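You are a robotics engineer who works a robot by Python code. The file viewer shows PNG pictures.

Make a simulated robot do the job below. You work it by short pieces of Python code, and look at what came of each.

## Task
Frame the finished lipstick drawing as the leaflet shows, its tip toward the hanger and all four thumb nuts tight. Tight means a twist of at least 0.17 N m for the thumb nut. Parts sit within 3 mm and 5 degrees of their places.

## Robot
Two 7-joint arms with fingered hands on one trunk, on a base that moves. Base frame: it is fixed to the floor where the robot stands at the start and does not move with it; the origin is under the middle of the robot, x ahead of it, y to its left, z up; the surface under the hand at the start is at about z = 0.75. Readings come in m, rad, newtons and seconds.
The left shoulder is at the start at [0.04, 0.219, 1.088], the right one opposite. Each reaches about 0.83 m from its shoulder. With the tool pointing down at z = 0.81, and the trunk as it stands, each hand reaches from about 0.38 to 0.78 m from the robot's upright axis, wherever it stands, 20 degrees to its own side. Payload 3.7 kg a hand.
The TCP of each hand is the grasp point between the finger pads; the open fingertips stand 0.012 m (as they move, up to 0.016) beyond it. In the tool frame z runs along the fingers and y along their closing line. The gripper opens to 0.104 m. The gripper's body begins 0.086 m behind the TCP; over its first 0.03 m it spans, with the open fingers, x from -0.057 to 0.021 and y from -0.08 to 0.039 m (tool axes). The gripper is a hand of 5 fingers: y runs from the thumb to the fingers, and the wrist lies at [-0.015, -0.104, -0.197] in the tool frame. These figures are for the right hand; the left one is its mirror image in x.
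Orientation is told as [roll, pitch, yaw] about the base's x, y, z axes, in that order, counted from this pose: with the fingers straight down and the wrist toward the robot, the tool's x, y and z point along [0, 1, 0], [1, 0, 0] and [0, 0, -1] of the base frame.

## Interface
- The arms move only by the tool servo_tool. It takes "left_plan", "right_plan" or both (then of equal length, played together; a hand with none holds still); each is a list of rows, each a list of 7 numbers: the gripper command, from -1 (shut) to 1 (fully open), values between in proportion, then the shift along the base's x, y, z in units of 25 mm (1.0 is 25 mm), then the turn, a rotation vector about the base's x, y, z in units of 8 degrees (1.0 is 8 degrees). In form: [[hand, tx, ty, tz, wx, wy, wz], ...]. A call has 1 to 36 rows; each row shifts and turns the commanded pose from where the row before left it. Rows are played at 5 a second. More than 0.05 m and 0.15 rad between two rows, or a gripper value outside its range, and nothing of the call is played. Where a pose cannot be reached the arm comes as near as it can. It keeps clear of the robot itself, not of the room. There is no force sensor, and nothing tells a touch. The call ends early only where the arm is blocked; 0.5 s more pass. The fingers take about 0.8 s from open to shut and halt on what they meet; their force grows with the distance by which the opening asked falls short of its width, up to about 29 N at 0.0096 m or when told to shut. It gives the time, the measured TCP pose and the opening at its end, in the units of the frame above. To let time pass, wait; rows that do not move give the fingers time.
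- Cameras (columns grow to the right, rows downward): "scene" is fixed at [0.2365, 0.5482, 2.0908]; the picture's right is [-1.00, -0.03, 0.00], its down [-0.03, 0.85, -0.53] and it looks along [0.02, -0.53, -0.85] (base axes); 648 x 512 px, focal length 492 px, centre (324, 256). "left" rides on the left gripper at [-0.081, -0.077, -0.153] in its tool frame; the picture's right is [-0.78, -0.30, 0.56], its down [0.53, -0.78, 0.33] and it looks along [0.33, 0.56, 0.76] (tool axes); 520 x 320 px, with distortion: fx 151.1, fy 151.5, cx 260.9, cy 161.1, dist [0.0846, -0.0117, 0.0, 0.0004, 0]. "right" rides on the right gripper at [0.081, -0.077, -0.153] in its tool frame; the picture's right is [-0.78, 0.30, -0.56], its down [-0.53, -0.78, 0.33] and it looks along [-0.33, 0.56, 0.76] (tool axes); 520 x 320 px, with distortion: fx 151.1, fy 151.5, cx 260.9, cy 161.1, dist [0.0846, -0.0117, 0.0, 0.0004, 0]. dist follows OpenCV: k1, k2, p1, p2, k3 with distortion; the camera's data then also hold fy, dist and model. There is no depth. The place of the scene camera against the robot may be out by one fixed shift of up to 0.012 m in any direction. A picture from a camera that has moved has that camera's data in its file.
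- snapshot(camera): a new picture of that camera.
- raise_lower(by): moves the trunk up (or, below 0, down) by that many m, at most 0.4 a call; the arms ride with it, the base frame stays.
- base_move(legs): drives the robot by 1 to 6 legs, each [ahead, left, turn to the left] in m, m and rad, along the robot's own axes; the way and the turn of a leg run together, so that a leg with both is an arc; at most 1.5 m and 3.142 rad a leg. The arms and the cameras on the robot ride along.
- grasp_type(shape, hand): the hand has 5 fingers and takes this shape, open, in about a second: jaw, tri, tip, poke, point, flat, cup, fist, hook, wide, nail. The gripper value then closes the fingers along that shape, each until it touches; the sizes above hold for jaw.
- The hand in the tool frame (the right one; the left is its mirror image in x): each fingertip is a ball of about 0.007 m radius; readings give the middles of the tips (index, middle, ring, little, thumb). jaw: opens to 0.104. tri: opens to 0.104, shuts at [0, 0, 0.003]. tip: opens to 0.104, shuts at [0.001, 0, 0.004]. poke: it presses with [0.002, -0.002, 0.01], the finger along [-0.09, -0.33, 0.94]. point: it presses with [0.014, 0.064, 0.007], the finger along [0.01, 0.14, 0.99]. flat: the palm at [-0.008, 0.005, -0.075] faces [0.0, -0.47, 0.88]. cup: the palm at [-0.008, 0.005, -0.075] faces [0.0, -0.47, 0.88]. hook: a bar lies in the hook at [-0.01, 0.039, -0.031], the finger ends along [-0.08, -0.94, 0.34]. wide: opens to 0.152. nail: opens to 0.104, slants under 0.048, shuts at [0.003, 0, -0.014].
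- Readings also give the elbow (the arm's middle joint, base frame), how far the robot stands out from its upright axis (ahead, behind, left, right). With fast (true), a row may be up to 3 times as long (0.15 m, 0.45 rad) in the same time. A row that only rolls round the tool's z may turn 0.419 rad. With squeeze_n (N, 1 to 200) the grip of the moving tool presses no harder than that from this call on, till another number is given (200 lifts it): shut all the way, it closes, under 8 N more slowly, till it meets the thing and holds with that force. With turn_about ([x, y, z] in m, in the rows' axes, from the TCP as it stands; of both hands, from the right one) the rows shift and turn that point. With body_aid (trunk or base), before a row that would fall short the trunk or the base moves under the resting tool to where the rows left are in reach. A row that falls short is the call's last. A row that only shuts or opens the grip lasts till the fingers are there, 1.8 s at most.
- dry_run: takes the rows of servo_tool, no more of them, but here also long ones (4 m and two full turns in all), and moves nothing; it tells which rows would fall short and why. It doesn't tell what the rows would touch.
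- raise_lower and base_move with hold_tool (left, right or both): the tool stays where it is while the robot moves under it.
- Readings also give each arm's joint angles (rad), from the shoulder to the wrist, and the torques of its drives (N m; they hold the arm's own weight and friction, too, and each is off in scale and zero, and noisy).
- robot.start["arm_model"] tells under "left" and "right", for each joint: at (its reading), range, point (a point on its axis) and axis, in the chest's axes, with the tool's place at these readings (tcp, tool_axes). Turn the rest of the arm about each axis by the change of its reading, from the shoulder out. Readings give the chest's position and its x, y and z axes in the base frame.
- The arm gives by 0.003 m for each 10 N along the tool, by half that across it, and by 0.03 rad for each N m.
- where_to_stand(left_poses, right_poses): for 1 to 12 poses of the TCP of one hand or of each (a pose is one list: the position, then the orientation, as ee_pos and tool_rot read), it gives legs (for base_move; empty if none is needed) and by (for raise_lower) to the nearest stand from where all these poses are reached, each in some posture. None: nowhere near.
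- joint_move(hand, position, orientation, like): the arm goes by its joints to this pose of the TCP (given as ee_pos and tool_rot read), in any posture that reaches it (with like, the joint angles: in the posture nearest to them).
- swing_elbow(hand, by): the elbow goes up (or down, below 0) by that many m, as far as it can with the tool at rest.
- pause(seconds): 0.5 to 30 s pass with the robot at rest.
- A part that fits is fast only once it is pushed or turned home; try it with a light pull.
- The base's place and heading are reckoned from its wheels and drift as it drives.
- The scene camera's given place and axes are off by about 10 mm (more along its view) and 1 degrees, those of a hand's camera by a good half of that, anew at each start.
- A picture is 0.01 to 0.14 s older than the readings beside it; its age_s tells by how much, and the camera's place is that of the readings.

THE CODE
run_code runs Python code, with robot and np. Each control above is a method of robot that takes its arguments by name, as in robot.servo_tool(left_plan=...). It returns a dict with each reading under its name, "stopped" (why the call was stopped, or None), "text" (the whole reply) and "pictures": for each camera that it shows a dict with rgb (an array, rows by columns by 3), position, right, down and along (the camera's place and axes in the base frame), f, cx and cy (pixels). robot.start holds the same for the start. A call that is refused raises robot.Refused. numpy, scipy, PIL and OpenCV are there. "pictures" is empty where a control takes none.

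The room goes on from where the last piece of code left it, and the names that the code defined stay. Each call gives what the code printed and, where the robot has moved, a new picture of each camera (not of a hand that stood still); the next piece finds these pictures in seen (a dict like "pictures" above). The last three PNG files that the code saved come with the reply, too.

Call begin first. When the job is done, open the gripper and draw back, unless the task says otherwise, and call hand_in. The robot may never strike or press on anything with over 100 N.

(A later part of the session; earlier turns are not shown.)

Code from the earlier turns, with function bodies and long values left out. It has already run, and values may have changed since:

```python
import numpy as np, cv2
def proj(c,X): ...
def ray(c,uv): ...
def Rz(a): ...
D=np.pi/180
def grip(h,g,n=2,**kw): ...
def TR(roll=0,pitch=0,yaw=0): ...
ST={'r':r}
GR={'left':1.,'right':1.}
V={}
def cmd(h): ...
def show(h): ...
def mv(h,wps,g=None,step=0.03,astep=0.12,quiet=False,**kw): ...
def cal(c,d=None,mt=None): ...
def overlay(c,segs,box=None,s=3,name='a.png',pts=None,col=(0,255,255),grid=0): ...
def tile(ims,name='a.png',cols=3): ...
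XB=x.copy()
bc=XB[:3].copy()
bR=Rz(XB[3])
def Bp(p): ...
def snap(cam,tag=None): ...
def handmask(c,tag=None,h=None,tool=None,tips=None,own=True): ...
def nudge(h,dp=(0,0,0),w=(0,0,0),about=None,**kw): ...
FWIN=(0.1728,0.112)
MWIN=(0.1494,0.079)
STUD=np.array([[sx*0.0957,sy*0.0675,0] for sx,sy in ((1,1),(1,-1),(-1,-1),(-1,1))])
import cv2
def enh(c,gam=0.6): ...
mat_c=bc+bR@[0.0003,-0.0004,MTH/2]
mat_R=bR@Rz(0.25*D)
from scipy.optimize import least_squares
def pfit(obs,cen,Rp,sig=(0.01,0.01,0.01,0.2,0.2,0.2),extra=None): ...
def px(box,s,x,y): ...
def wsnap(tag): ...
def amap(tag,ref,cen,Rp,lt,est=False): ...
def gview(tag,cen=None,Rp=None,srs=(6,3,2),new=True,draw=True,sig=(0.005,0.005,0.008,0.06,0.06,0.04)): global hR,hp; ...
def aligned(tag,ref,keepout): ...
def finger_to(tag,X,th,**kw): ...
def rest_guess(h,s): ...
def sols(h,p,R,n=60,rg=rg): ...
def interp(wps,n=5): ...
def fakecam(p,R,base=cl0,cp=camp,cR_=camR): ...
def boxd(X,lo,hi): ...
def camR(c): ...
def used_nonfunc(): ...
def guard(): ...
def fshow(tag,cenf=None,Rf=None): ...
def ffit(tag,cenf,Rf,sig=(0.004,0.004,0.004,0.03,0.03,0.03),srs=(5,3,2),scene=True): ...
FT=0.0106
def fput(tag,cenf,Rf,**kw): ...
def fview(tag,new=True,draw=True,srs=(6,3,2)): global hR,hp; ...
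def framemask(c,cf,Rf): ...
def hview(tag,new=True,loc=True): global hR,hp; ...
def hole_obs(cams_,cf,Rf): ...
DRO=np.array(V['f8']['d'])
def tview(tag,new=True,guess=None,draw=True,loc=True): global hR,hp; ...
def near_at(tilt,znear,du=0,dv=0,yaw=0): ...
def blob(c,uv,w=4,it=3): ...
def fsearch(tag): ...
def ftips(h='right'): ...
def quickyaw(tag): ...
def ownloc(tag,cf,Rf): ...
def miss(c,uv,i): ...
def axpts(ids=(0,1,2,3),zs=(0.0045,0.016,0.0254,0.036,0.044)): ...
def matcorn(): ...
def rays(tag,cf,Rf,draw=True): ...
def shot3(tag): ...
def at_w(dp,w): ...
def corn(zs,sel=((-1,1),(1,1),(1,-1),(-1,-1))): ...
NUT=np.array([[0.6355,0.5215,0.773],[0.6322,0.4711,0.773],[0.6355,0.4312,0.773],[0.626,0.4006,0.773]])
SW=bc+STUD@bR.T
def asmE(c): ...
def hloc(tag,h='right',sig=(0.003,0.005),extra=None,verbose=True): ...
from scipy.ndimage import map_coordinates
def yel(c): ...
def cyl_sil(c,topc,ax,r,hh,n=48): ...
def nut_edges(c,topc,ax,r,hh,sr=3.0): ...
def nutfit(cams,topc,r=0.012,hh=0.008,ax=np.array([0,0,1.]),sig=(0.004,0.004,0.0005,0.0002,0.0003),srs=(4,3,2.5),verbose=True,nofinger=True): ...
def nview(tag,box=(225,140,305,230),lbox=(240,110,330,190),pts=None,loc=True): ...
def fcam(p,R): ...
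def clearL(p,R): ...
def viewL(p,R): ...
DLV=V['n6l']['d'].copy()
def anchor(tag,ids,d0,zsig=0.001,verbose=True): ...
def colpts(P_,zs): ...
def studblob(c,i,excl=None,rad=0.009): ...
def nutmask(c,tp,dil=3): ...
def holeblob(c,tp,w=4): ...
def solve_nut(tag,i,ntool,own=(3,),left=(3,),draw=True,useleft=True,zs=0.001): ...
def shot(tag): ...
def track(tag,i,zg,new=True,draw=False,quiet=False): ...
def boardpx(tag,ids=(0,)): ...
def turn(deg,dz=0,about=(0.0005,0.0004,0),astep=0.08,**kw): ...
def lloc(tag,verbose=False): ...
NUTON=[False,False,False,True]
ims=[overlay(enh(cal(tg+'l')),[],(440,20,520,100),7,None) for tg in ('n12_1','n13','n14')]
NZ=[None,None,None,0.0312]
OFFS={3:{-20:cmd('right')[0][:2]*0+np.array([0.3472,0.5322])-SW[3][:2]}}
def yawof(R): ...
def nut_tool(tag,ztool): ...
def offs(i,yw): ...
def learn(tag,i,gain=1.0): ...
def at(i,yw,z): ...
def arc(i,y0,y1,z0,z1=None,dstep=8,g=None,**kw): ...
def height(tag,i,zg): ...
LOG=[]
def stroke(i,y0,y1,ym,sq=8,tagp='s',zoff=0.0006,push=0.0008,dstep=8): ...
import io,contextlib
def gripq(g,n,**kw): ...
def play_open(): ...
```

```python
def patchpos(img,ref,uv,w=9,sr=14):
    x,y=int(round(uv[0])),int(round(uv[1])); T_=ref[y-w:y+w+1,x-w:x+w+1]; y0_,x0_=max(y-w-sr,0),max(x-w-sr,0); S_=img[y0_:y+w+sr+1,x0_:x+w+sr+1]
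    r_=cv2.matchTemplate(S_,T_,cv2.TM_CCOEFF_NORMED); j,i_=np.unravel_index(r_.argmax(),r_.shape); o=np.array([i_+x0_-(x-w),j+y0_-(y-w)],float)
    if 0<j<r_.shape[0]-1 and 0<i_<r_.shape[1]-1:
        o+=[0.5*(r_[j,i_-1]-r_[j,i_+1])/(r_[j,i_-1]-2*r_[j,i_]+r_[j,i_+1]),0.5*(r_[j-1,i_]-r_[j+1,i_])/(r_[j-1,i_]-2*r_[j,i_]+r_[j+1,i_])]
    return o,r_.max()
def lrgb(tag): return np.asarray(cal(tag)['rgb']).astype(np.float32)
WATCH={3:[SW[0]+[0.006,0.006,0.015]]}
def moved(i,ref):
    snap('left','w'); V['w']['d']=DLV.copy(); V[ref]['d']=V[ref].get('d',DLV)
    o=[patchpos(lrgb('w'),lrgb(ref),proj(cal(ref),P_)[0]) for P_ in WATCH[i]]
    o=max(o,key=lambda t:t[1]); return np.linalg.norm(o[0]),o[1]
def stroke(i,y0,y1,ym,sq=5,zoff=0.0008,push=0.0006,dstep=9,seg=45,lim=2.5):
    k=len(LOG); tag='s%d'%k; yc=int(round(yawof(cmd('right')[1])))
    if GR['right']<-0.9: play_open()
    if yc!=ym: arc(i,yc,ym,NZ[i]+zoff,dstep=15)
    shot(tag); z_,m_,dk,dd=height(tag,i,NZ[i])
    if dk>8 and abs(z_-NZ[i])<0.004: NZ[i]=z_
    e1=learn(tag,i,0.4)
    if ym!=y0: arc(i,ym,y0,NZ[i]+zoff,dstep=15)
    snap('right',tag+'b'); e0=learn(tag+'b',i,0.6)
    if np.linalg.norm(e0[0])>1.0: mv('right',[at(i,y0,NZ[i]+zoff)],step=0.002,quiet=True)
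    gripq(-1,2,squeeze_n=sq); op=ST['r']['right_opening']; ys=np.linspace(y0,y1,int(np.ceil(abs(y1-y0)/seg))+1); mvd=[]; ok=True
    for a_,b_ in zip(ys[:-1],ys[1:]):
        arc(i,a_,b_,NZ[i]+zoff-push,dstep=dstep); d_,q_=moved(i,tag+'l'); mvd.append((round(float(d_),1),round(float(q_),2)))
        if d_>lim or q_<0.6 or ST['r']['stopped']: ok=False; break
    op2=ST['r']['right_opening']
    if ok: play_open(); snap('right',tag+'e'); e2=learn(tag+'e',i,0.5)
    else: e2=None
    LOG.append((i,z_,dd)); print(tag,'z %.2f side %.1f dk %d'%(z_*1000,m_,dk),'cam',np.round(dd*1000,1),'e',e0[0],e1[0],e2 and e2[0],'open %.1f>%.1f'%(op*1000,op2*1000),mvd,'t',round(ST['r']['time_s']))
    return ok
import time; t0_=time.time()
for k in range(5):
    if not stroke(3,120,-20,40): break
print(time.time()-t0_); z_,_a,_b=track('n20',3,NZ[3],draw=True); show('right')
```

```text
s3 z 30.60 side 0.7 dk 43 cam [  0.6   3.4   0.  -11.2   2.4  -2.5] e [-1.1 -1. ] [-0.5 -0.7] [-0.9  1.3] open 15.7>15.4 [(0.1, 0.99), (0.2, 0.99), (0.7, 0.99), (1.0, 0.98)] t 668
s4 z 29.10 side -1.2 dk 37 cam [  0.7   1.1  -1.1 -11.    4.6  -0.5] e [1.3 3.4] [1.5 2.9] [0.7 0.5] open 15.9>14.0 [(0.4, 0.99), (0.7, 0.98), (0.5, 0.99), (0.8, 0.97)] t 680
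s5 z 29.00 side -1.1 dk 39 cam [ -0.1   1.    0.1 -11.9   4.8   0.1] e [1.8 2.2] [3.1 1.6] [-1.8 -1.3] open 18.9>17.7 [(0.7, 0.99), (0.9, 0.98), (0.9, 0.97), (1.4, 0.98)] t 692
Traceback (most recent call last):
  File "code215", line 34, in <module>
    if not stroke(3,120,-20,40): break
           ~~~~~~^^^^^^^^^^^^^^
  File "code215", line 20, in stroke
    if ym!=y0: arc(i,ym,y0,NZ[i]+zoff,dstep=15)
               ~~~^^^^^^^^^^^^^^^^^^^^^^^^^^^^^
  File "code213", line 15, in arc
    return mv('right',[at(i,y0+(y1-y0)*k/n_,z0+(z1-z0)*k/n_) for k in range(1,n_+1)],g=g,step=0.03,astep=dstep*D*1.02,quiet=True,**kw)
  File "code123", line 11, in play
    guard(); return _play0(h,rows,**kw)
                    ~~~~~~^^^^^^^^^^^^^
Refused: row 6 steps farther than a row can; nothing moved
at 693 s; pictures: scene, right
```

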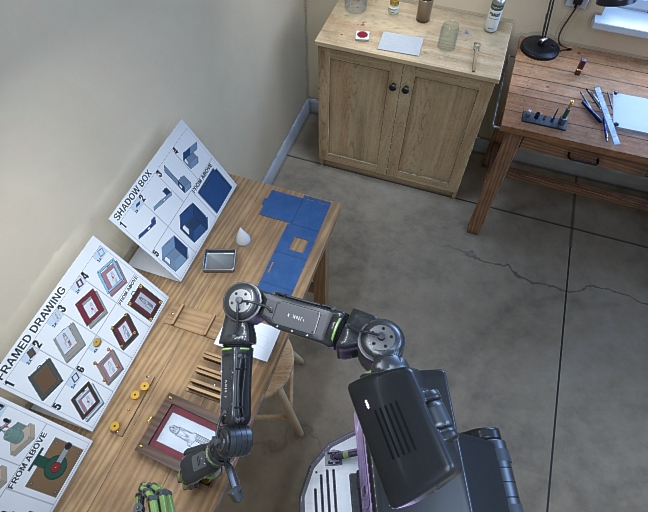

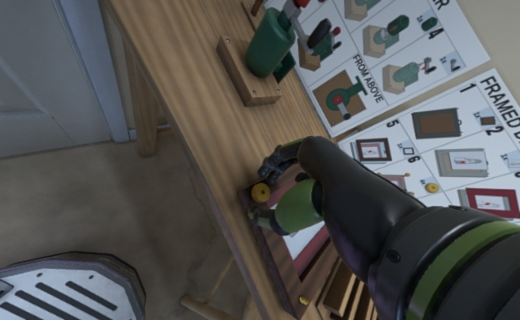

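```python
print(OFFS,NZ); show('right'); print(cmd('right')[0])
tgs=('s2','s3','s4','s5','s6')
ims=[overlay(enh(cal(tg+'l')),[],(440,20,520,100),4,None) for tg in tgs]+[overlay(enh(cal(tg+'l')),[],(440,140,520,220),4,None) for tg in tgs]+[overlay(enh(cal(tg)),[],(222,150,302,230),4,None) for tg in tgs]; tile(ims,'a.png',5)
for tg in tgs:
    print(tg,[np.round(patchpos(lrgb(tg+'l'),lrgb('n14l'),uv)[0],2).tolist() for uv in (proj(cal('n14l'),WATCH[3][0])[0],proj(cal('n14l'),NUT[0])[0],(405,225),(462,158))], np.round(holeblob(cal(tg+'l'),SW[3]+[0,0,0.03])[0],2))
```

```text
{3: {-20: array([ 0.0004, -0.0009]), 105: array([-0.0011, -0.0019]), 40: array([0.0009, 0.0002]), 120: array([0.    , 0.0009])}} [None, None, None, np.float64(0.0289)]
right p [0.3478 0.5322 0.7968] rpy [-0.1  0.2 40.3] err [ 1.3 -1.5  0.9 -0.2  0.1  0.3] open 0.0369 q [ 1.5   0.49 -1.9   1.98  0.69 -1.17  1.54] t 693.5
[0.3466 0.5337 0.7959]
s2 [[-0.07, -0.35], [-0.12, -0.04], [-0.13, -0.12], [-0.24, -0.28]] [474.28  63.82]
s3 [[0.44, -0.4], [0.4, -0.16], [0.18, -0.04], [0.17, -0.4]] [475.24  63.27]
s4 [[-0.05, 0.48], [0.0, 0.03], [-0.04, -0.06], [0.12, 0.37]] [478.6   64.74]
s5 [[0.45, 0.27], [0.68, 0.02], [0.18, -0.13], [0.77, 0.16]] [479.65  64.29]
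s6 [[-0.38, 0.16], [-0.06, 0.01], [-0.08, -0.07], [-0.23, 0.19]] [477.69  64.33]
at 693 s; pictures: a.png
```

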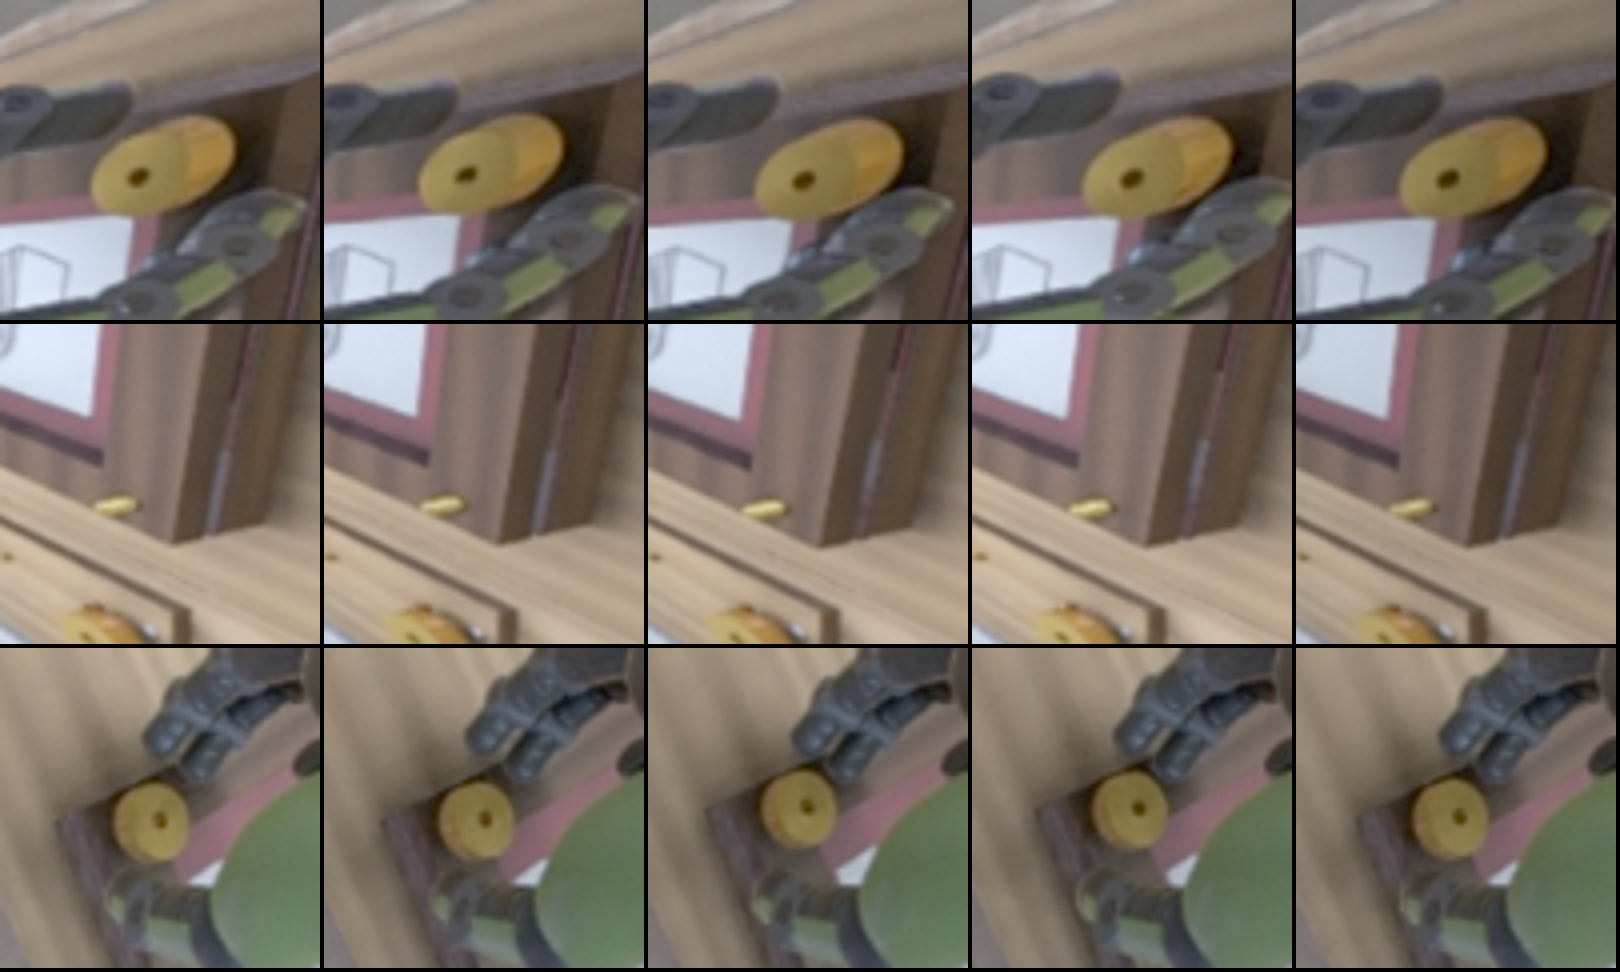

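```python
CREF={}
def set_ref(i,tagl,z,uvc):
    cl=cal(tagl); h0=holeblob(cl,SW[i]+[0,0,z])[0]; a_=proj(cl,np.array([SW[i]+[0,0,z-0.001],SW[i]+[0,0,z]])); CREF[i]=(tagl,z,np.array(uvc,float),h0,a_[1]-a_[0])
def height2(tagl,i,zg,w=7):
    ref,z0,uvc,h0,e=CREF[i]; o,q_=patchpos(lrgb(tagl),lrgb(ref),uvc,w=w,sr=6); cl=cal(tagl)
    uv,dk=blob(cl,h0+o+e*(zg-z0)*1000,6 if i==3 else 4,it=3); uv,dk=blob(cl,uv,4 if i==3 else 3,it=5); d_=uv-o-h0
    return z0+0.001*(d_@e)/(e@e),round(float((d_[0]*e[1]-d_[1]*e[0])/np.linalg.norm(e)),2),round(dk),np.round(o,2),round(float(q_),2)
set_ref(3,'n14l',0.0312,(509,44))
for tg in ['n14']+['s%d'%k for k in range(7)]: r_=height2(tg+'l',3,0.030); print(tg,round(r_[0]*1000,2),r_[1:])
overlay(enh(cal('n14l')),[],(470,15,520,65),10,'a.png',pts=np.array([[502,37],[516,51.]]))
```

```text
n14 31.18 (0.02, 43, array([-0.02, -0.01]), 1.0)
s0 30.4 (-0.21, 40, array([-1.57,  0.09]), 0.99)
s1 31.16 (0.45, 40, array([ 3., -3.]), 0.99)
s2 29.35 (0.07, 46, array([-2.57, -0.  ]), 0.99)
s3 30.47 (-0.01, 44, array([-0.36, -0.97]), 0.99)
s4 29.61 (-0.17, 37, array([2.12, 1.03]), 0.99)
s5 28.32 (0.28, 40, array([1.6 , 0.72]), 0.98)
s6 28.48 (0.07, 38, array([-0.11,  0.88]), 0.99)
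at 693 s; pictures: a.png
```

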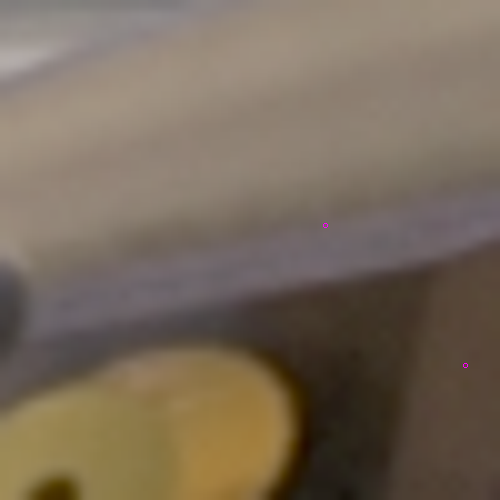

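```python
def arc(i,y0,y1,z0,z1=None,dstep=8,g=None,**kw):
    z1=z0 if z1 is None else z1; n_=max(1,int(np.ceil(abs(y1-y0)/min(dstep,8.3))))
    return mv('right',[at(i,y0+(y1-y0)*k/n_,z0+(z1-z0)*k/n_) for k in range(1,n_+1)],g=g,step=0.03,astep=0.149,quiet=True,**kw)
PITCH=0.0009; ZMIN=0.0251
def stroke(i,y0,y1,ym,sq=5,zoff=0.0008,push=0.0006,seg=48,lim=3.0):
    k=len(LOG); tag='s%d'%k; yc=int(round(yawof(cmd('right')[1])))
    if GR['right']<-0.9: play_open()
    if yc!=ym: arc(i,yc,ym,NZ[i]+zoff)
    shot(tag); z_,m_,dk,dd=height(tag,i,NZ[i])
    if dk>8 and abs(z_-NZ[i])<0.003: NZ[i]=max(0.6*NZ[i]+0.4*z_,ZMIN)
    e1=learn(tag,i,0.0)
    if ym!=y0: arc(i,ym,y0,NZ[i]+zoff)
    snap('right',tag+'b'); e0=learn(tag+'b',i,0.5)
    if np.linalg.norm(e0[0])>1.2: mv('right',[at(i,y0,NZ[i]+zoff)],step=0.002,quiet=True)
    gripq(-1,2,squeeze_n=sq); op=ST['r']['right_opening']; ys=np.linspace(y0,y1,int(np.ceil(abs(y1-y0)/seg))+1); mvd=[]; ok=True
    for a_,b_ in zip(ys[:-1],ys[1:]):
        arc(i,a_,b_,NZ[i]+zoff-push); d_,q_=moved(i,tag+'l'); mvd.append((round(float(d_),1),round(float(q_),2)))
        if d_>lim or q_<0.6 or ST['r']['stopped']: ok=False; break
    op2=ST['r']['right_opening']; NZ[i]=max(NZ[i]-PITCH*abs(b_-y0)/360,ZMIN)
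    if ok: play_open()
    LOG.append((i,z_,dd)); print(tag,'z %.2f side %.1f dk %d'%(z_*1000,m_,dk),'NZ %.1f'%(NZ[i]*1000),'e',e0[0],e1[0],'open %.1f>%.1f'%(op*1000,op2*1000),mvd,'t',round(ST['r']['time_s']))
    return ok
LOG.append((3,0.0289,None)); NZ[3]=0.0287; OFFS[3]={-20:np.array([0.0008,-0.0006]),40:np.array([0.0009,-0.0002]),120:np.array([-0.0006,0.0])}
t0_=time.time()
for k in range(5):
    if not stroke(3,120,-20,40): break
print(time.time()-t0_); z_,_a,_b=track('n21',3,NZ[3],draw=True); show('right')
```

```text
s7 z 28.90 side -0.7 dk 42 NZ 28.4 e [-0.1 -1.2] [ 0.6 -0.4] open 17.4>16.1 [(0.4, 0.99), (0.1, 0.99), (0.6, 0.99)] t 704
s8 z 28.70 side -0.7 dk 40 NZ 28.2 e [-1.  -0.9] [-0.7  0.2] open 17.4>15.5 [(0.5, 0.99), (0.1, 1.0), (0.2, 0.99)] t 717
s9 z 27.80 side -1.3 dk 38 NZ 27.7 e [1.1 2.4] [ 0.8 -0.1] open 16.6>13.4 [(0.4, 0.99), (0.7, 0.99), (1.1, 0.97)] t 730
s10 z 27.80 side -1.0 dk 41 NZ 27.4 e [0.6 0.2] [ 1.1 -0.6] open 13.1>13.1 [(0.5, 0.99), (0.5, 0.97), (0.3, 0.99)] t 742
s11 z 27.40 side -1.8 dk 43 NZ 27.3 e [0.1 1.5] [-0.7 -0. ] open 18.4>17.1 [(3.0, 0.99)] t 751
138.2788496017456
   n21 left px [482.47  59.67] side 1.4 z 23.3 (dk 5) | own px [263.41 191.39] side -3.2 z 30.1 (dk 14) | tcp z 27.6 cmd 27.6 yaw 73.3 open 17.1
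right p [0.3478 0.5351 0.7942] rpy [ 0.1  0.2 73.4] err [ 1.7  1.1  0.5 -0.2  0.2  0.1] open 0.0171 q [ 1.65  0.56 -2.06  1.9   0.95 -0.62  0.89] t 751.0
at 751 s; pictures: scene, right, a.png
```

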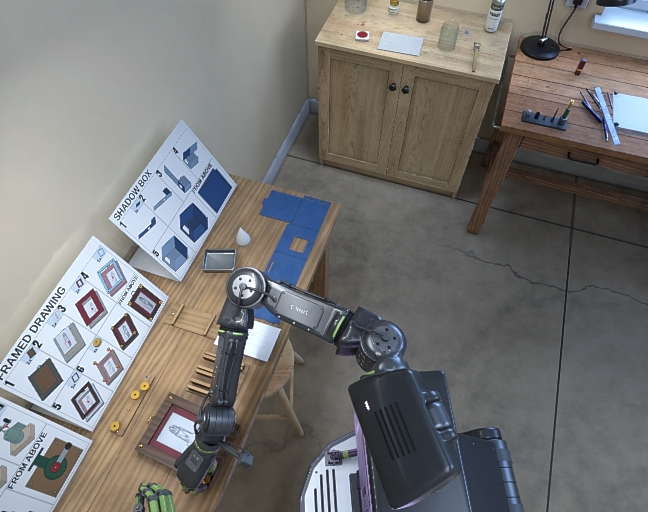

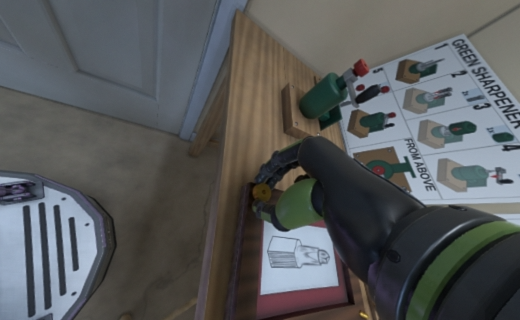

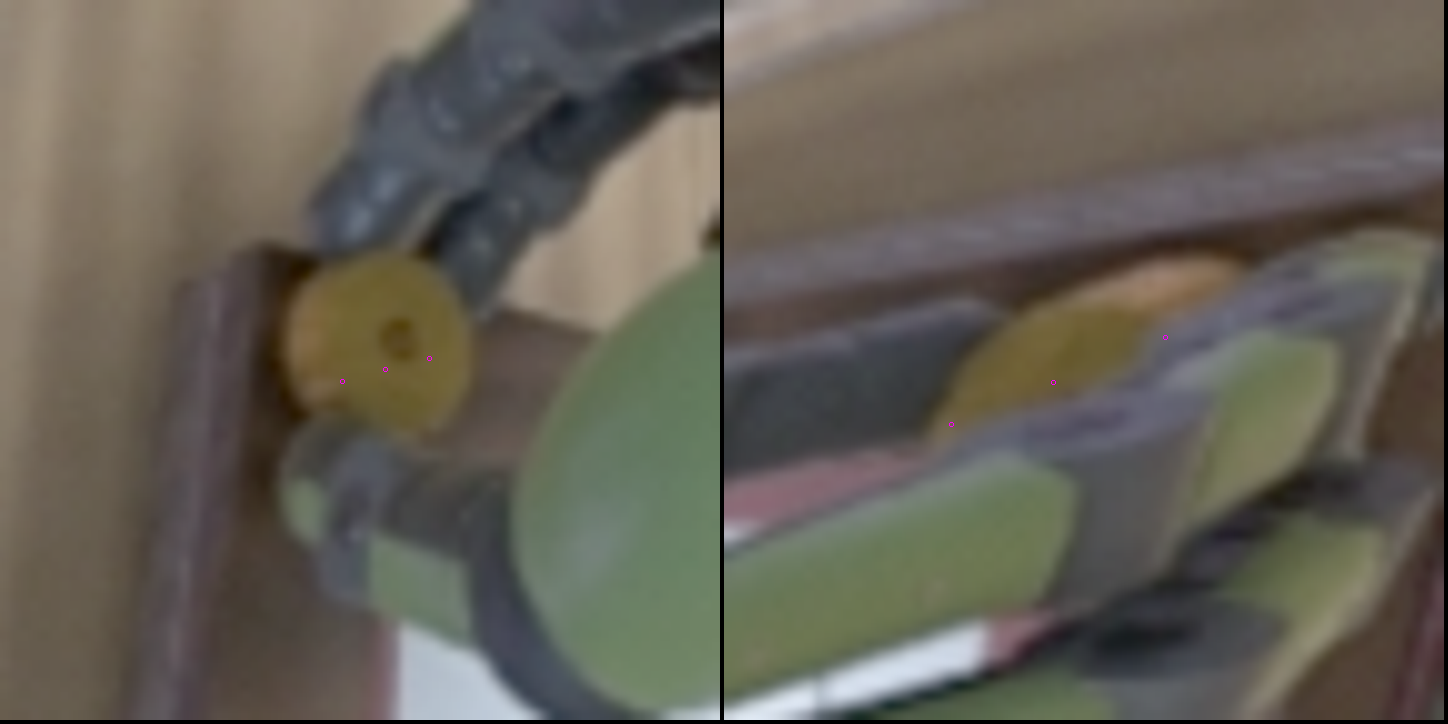

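```python
play_open(); nudge('right',(0,0,0.025),step=0.006)
mv('right',[(np.array([0.375,0.455,0.835]),TR(0,0,5))],step=0.02,astep=0.14,quiet=True)
shot('m0'); snap('scene','m0s'); V['m0']['d']=DRO.copy(); V['m0l']['d']=DLV.copy()
print([np.round(patchpos(lrgb('m0l'),lrgb('n6l'),uv)[0],2).tolist() for uv in (proj(cal('n6l'),WATCH[3][0])[0],proj(cal('n6l'),NUT[0])[0],(405,225),(462,158),(472,73))])
cl=lloc('m0',True); print(V['m0l']['d']-DLV); print(height('m0',3,0.027))
c=cal('m0'); uv=proj(c,SW[3]+[0,0,0.02])[0].astype(int)
tile([overlay(enh(c),[],(uv[0]-30,uv[1]-30,uv[0]+30,uv[1]+30),12,None,pts=proj(c,axpts((3,),(0.0151,0.0254)))),overlay(enh(cl),[],(455,25,520,90),11,None,pts=proj(cl,axpts((3,),(0.0151,0.0254))))],'a.png',2)
```

```text
[[-0.03, 1.48], [0.2, 1.09], [4.45, -3.98], [0.51, 1.25], [2.58, 1.98]]
  fit n 98 inl 0.89 med 0.33 sd [0.7 0.7 0.7 1.9 1.9 2.1]
   m0l d mm [-0.2  0.2  1.4] deg [0.35 0.05 0.39]
[-0.0001  0.0009  0.0005 -0.0072  0.0071  0.0056]
(np.float64(0.0281), np.float64(-0.68), np.float64(58.99999999999999), array([-0.0001,  0.0009,  0.0005, -0.0072,  0.0071,  0.0056]))
at 756 s; pictures: scene, right, a.png
```

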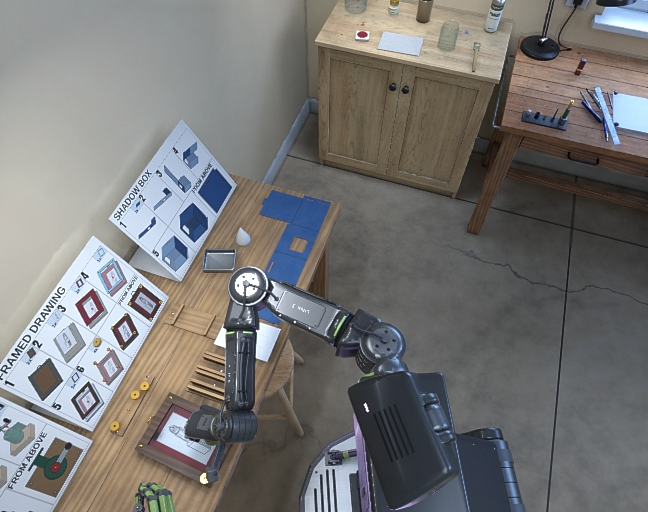

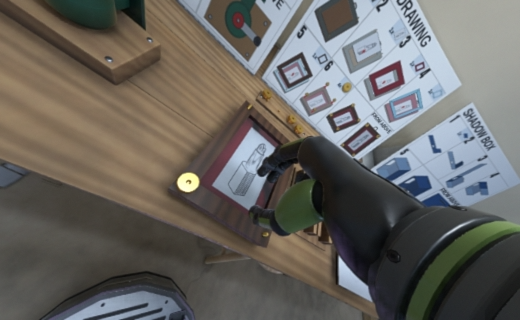

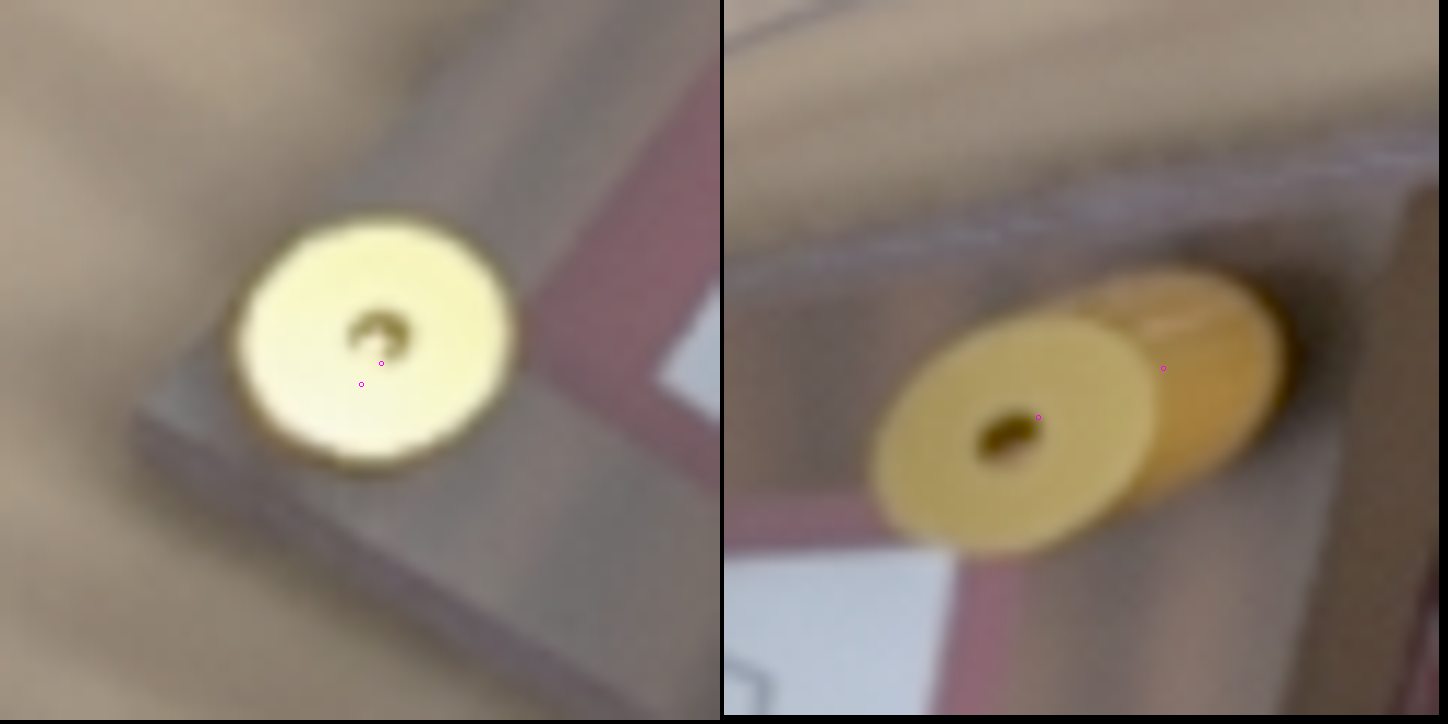

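```python
def goto(i,yw,zup=0.022,zoff=0.0008):
    p,R=at(i,yw,NZ[i]+zup); mv('right',[(p,R)],g=-0.3,step=0.02,astep=0.14,quiet=True)
    mv('right',[at(i,yw,NZ[i]+0.013)],step=0.005,quiet=True); snap('right','g'); e=learn('g',i,0.0); print('   goto e',e)
    if e[1]>8 and np.linalg.norm(e[0])<6:
        for k in OFFS[i]: OFFS[i][k]=OFFS[i][k]+0.6*e[0]/1000
    mv('right',[at(i,yw,NZ[i]+0.012),at(i,yw,NZ[i]+zoff)],step=0.004,quiet=True)
NZ[3]=0.028; PITCH=0.00075
goto(3,40)
for k in range(6):
    if not stroke(3,115,-20,40,lim=4): break
z_,_a,_b=track('n22',3,NZ[3],draw=True); show('right')
```

```text
goto e (array([2.1, 1.3]), 40)
s12 z 27.20 side -1.5 dk 35 NZ 27.4 e [-0.2  0.1] [ 0.5 -0.3] open 13.9>13.6 [(0.2, 1.0), (0.6, 0.97), (1.5, 0.99)] t 770
s13 z 28.30 side -0.0 dk 51 NZ 27.5 e [-1.5 -3.1] [-2.7 -4.1] open 16.5>9.8 [(0.5, 0.99), (1.7, 0.96), (1.5, 0.98)] t 783
s14 z 27.80 side 11.4 dk 8 NZ 27.5 e [-8.7  3.1] [-9.1  5.8] open 3.5>0.0 [(12.1, 0.92)] t 793
   n22 left px [469.4   61.28] side 4.7 z 34.0 (dk 14) | own px [257.42 188.82] side -7.9 z 20.6 (dk 8) | tcp z 28.5 cmd 27.8 yaw 69.8 open 0.0
right p [0.3482 0.534  0.7958] rpy [ 0.2  0.2 69.7] err [ 1.1 -0.2  1.9 -0.1  0.3 -0.3] open 0.0 q [ 1.64  0.57 -2.02  1.92  0.92 -0.7   0.96] t 793.3
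at 794 s; pictures: scene, right, a.png
```

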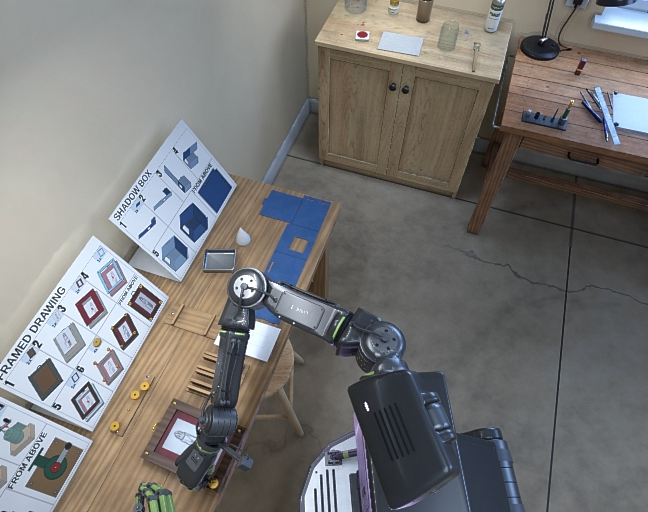

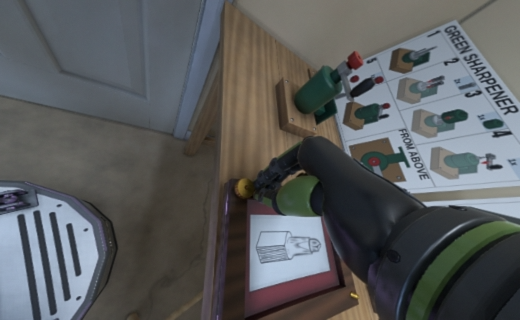

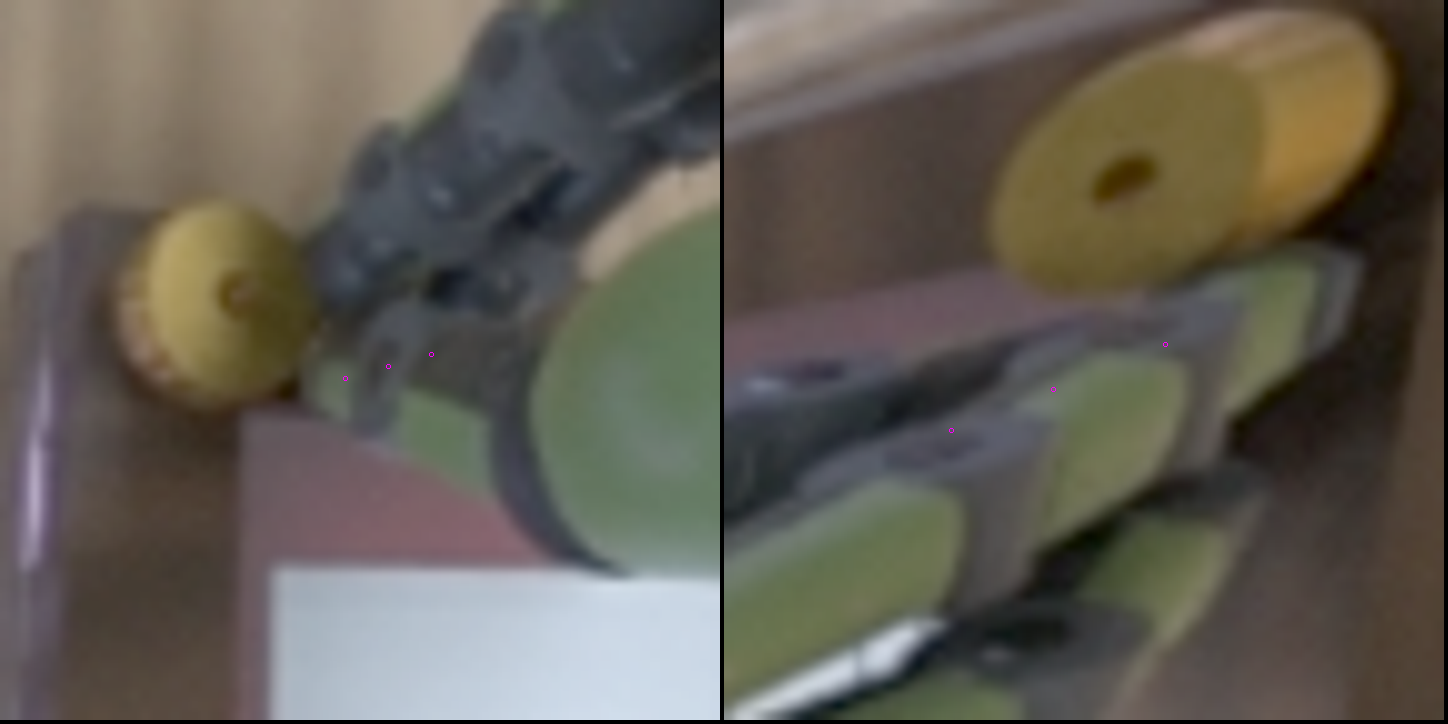

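```python
p,R=cmd('right'); nudge('right',-0.005*R[:,0]+[0,0,0.003],step=0.003); nudge('right',(0,0,0.03),step=0.008)
mv('right',[(np.array([0.40,0.36,0.86]),TR(0,0,20))],step=0.02,astep=0.14,quiet=True)
shot('m1'); snap('scene','m1s'); V['m1']['d']=DRO.copy(); V['m1l']['d']=DLV.copy()
cl=cal('m1l'); c=cal('m1'); cs1=cal('m1s')
pts=np.r_[axpts(zs=(0.0254,)),corn((0.0151,))]
tile([overlay(enh(cl),[],(370,0,520,220),4,None,pts=proj(cl,pts)),overlay(enh(cs1),[],(110,370,260,512),6,None,pts=proj(cs1,pts))],'a.png',2)
```

```text
at 798 s; pictures: scene, right, a.png
```

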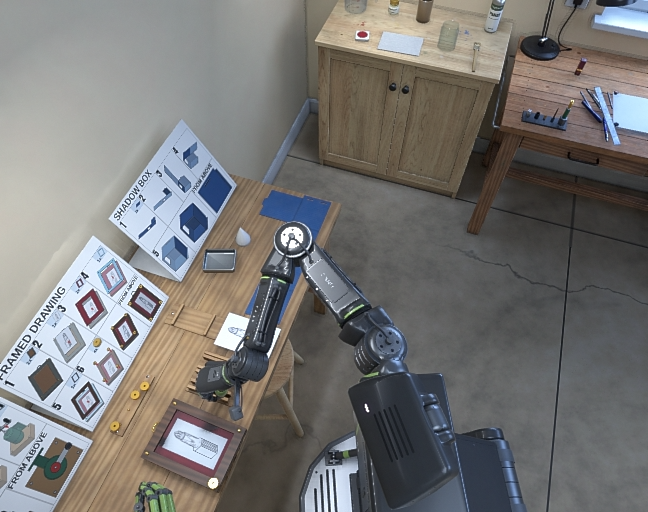

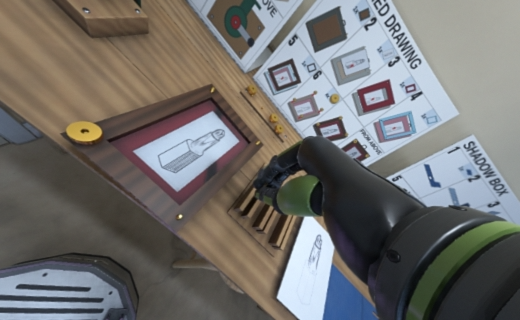

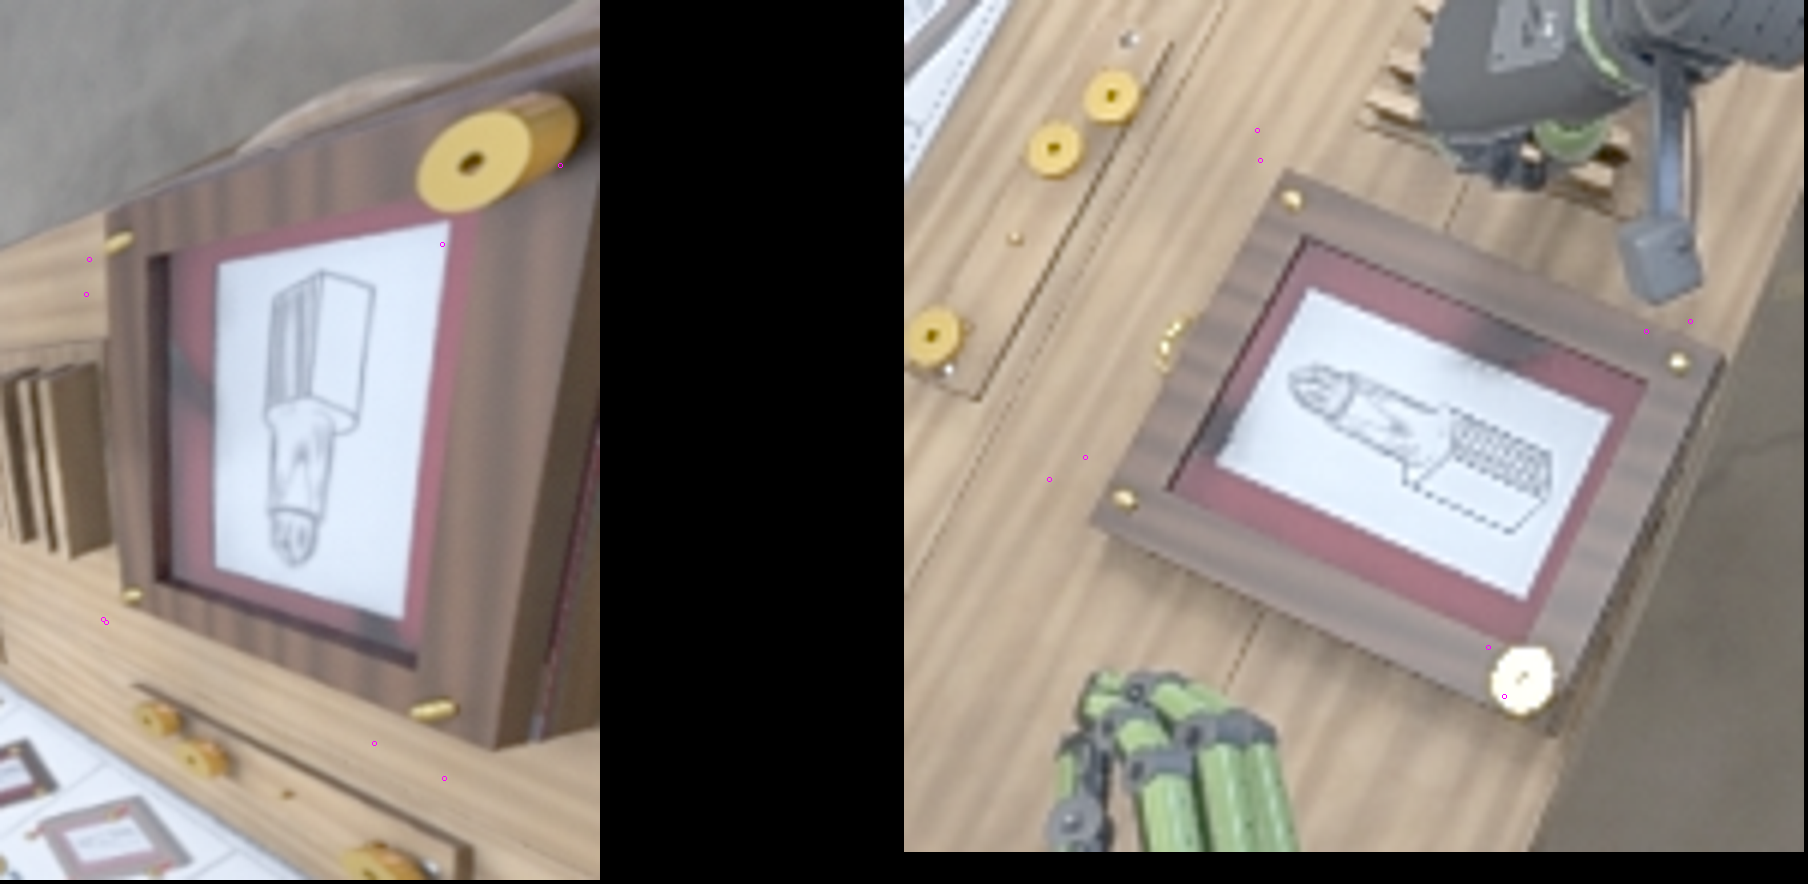

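```python
BC0,BR0=bc.copy(),bR.copy(); MAT_REL=(bR.T@(mat_c-bc),bR.T@mat_R)
def set_board(u,v,yw):
    global bc,bR,SW,mat_c,mat_R
    bc=np.array([u,v,BC0[2]]); bR=Rz(yw); SW=bc+STUD@bR.T; mat_c=bc+bR@MAT_REL[0]; mat_R=bR@MAT_REL[1]
def byaw(): return np.arctan2(bR[1,0],bR[0,0])
def win_pts(c,u,v,yw,mask=None,sr=4,n=14):
    """edge points of the white card inside the mat's window"""
    Rk=Rz(yw); cen=np.array([u,v,BC0[2]])+Rk@MAT_REL[0]; Rm=Rk@MAT_REL[1]; g=np.asarray(c['rgb']).astype(np.float32)[...,1]; out=[]; s=np.arange(-sr,sr+0.01,0.25)
    for ax,sg in ((0,1),(0,-1),(1,1),(1,-1)):
        for t in np.linspace(-0.85,0.85,n):
            L_=np.zeros(3); L_[ax]=sg*MWIN[ax]/2; L_[1-ax]=t*MWIN[1-ax]/2; L_[2]=0.0003; e=np.zeros(3); e[1-ax]=0.002; o=np.zeros(3); o[ax]=sg*0.002
            P3=cen+np.array([L_,L_+e,L_+o])@Rm.T
            if ((P3[0]-c['position'])@camR(c))[2]<0.03: continue
            a_,b_,c2=proj(c,P3); tn=(b_-a_)/np.linalg.norm(b_-a_); nn=np.array([tn[1],-tn[0]]); nn*=np.sign(nn@(c2-a_)); q=a_+np.outer(s,nn)
            if q.min()<1 or q[:,0].max()>g.shape[1]-2 or q[:,1].max()>g.shape[0]-2: continue
            if mask is not None and mask[np.round(q[:,1]).astype(int),np.round(q[:,0]).astype(int)].any(): continue
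            y=map_coordinates(g,[q[:,1],q[:,0]],order=1); dy=-np.gradient(y); j=dy.argmax()
            if y[:max(j-4,1)].mean()-y[min(j+5,len(y)-1):].mean()<25 or j<3 or j>len(s)-4: continue
            w=np.maximum(dy[max(j-5,0):j+6]-0.3*dy[j],0); sj=(w*s[max(j-5,0):j+6]).sum()/w.sum(); out.append((L_,a_+sj*nn,nn))
    return out
def fit_board(cams,masks,x0=None,srs=(6,3,2),apply=True):
    x=np.array([bc[0],bc[1],byaw()]) if x0 is None else np.array(x0,float)
    for sr in srs:
        ob=[(c,win_pts(c,*x,mask=m,sr=sr)) for c,m in zip(cams,masks)]; xs=x.copy()
        def res(z):
            Rk=Rz(z[2]); cen=np.array([z[0],z[1],BC0[2]])+Rk@MAT_REL[0]; Rm=Rk@MAT_REL[1]
            return np.concatenate([((proj(c,cen+np.array([e[0] for e in E])@Rm.T)-np.array([e[1] for e in E]))*np.array([e[2] for e in E])).sum(1)/0.3 for c,E in ob if E]+[(z-xs)/[0.02,0.02,0.2]])
        s=least_squares(res,x,x_scale=[0.001,0.001,0.01],loss='soft_l1'); x=s.x
    print('   board',np.round(x[:2]*1000,1),'yaw %.2f'%(x[2]/D),'n',[len(E) for c,E in ob],'med',round(0.3*np.median(np.abs(s.fun[:-3])),2))
    if apply: set_board(*x)
    return x
cs0=cal('f25s'); x_old=fit_board([cs0],[handmask(cs0,'f25','right',cal('f25')['tool'])],apply=False)
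x_=fit_board([cs1],[None],x0=(BC0[0]-0.02,BC0[1]+0.008,0.03))
x2=fit_board([cal('m1l')],[None],apply=False); x3=fit_board([cal('m1')],[None],apply=False)
pts=np.r_[axpts(zs=(0.0254,)),corn((0.0151,))]
tile([overlay(enh(cal('m1l')),[],(370,0,520,220),4,None,pts=proj(cal('m1l'),pts)),overlay(enh(cs1),[],(110,370,260,512),6,None,pts=proj(cs1,pts))],'a.png',2)
```

```text
board [442.  467.2] yaw 0.77 n [36] med 0.08
   board [422.8 473.7] yaw 1.83 n [56] med 0.28
   board [423.1 475.2] yaw 1.93 n [42] med 0.17
   board [420.2 473.9] yaw 2.22 n [56] med 0.38
at 798 s; pictures: a.png
```

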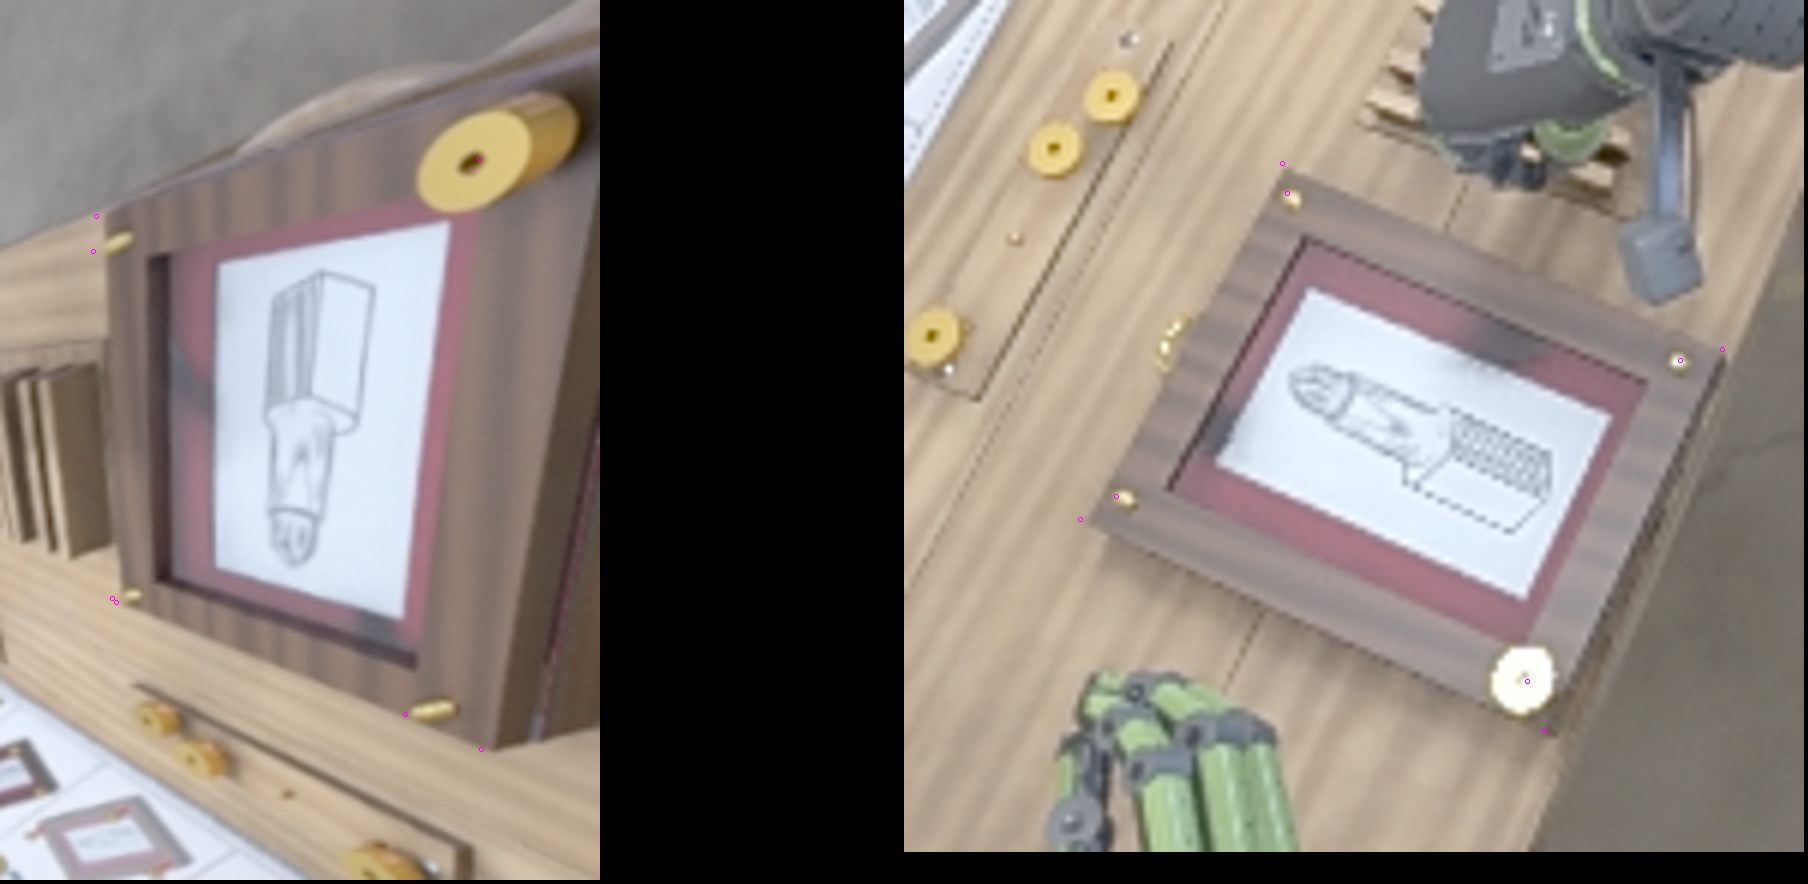

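```python
def scene_ortho(c,z,cen,R,half=(0.135,0.10),res=0.00035):
    a=np.arange(half[0],-half[0],-res); b=np.arange(half[1],-half[1],-res); A,Bq=np.meshgrid(a,b,indexing='ij')
    P3=cen+np.stack([A,Bq,np.full_like(A,z)],-1).reshape(-1,3)@R.T; uv=proj(c,P3).reshape(A.shape+(2,)).astype(np.float32)
    im=cv2.remap(np.asarray(enh(c)['rgb']),uv[...,0],uv[...,1],cv2.INTER_CUBIC).copy()
    f=lambda x,y:(int(round((half[1]-y)/res)),int(round((half[0]-x)/res)))
    for w_,h_ in ((XB[4],XB[5]),FWIN): cv2.rectangle(im,f(w_/2,h_/2),f(-w_/2,-h_/2),(0,255,255),1)
    for s_ in STUD: cv2.circle(im,f(s_[0],s_[1]),7,(255,0,255),1)
    return im
from PIL import Image
Image.fromarray(np.hstack([scene_ortho(cs0,0.0151,BC0,BR0),scene_ortho(cs1,0.0151,bc,bR),scene_ortho(cal('m1l'),0.0151,bc,bR)])).save('a.png')
```

```text
at 798 s; pictures: a.png
```

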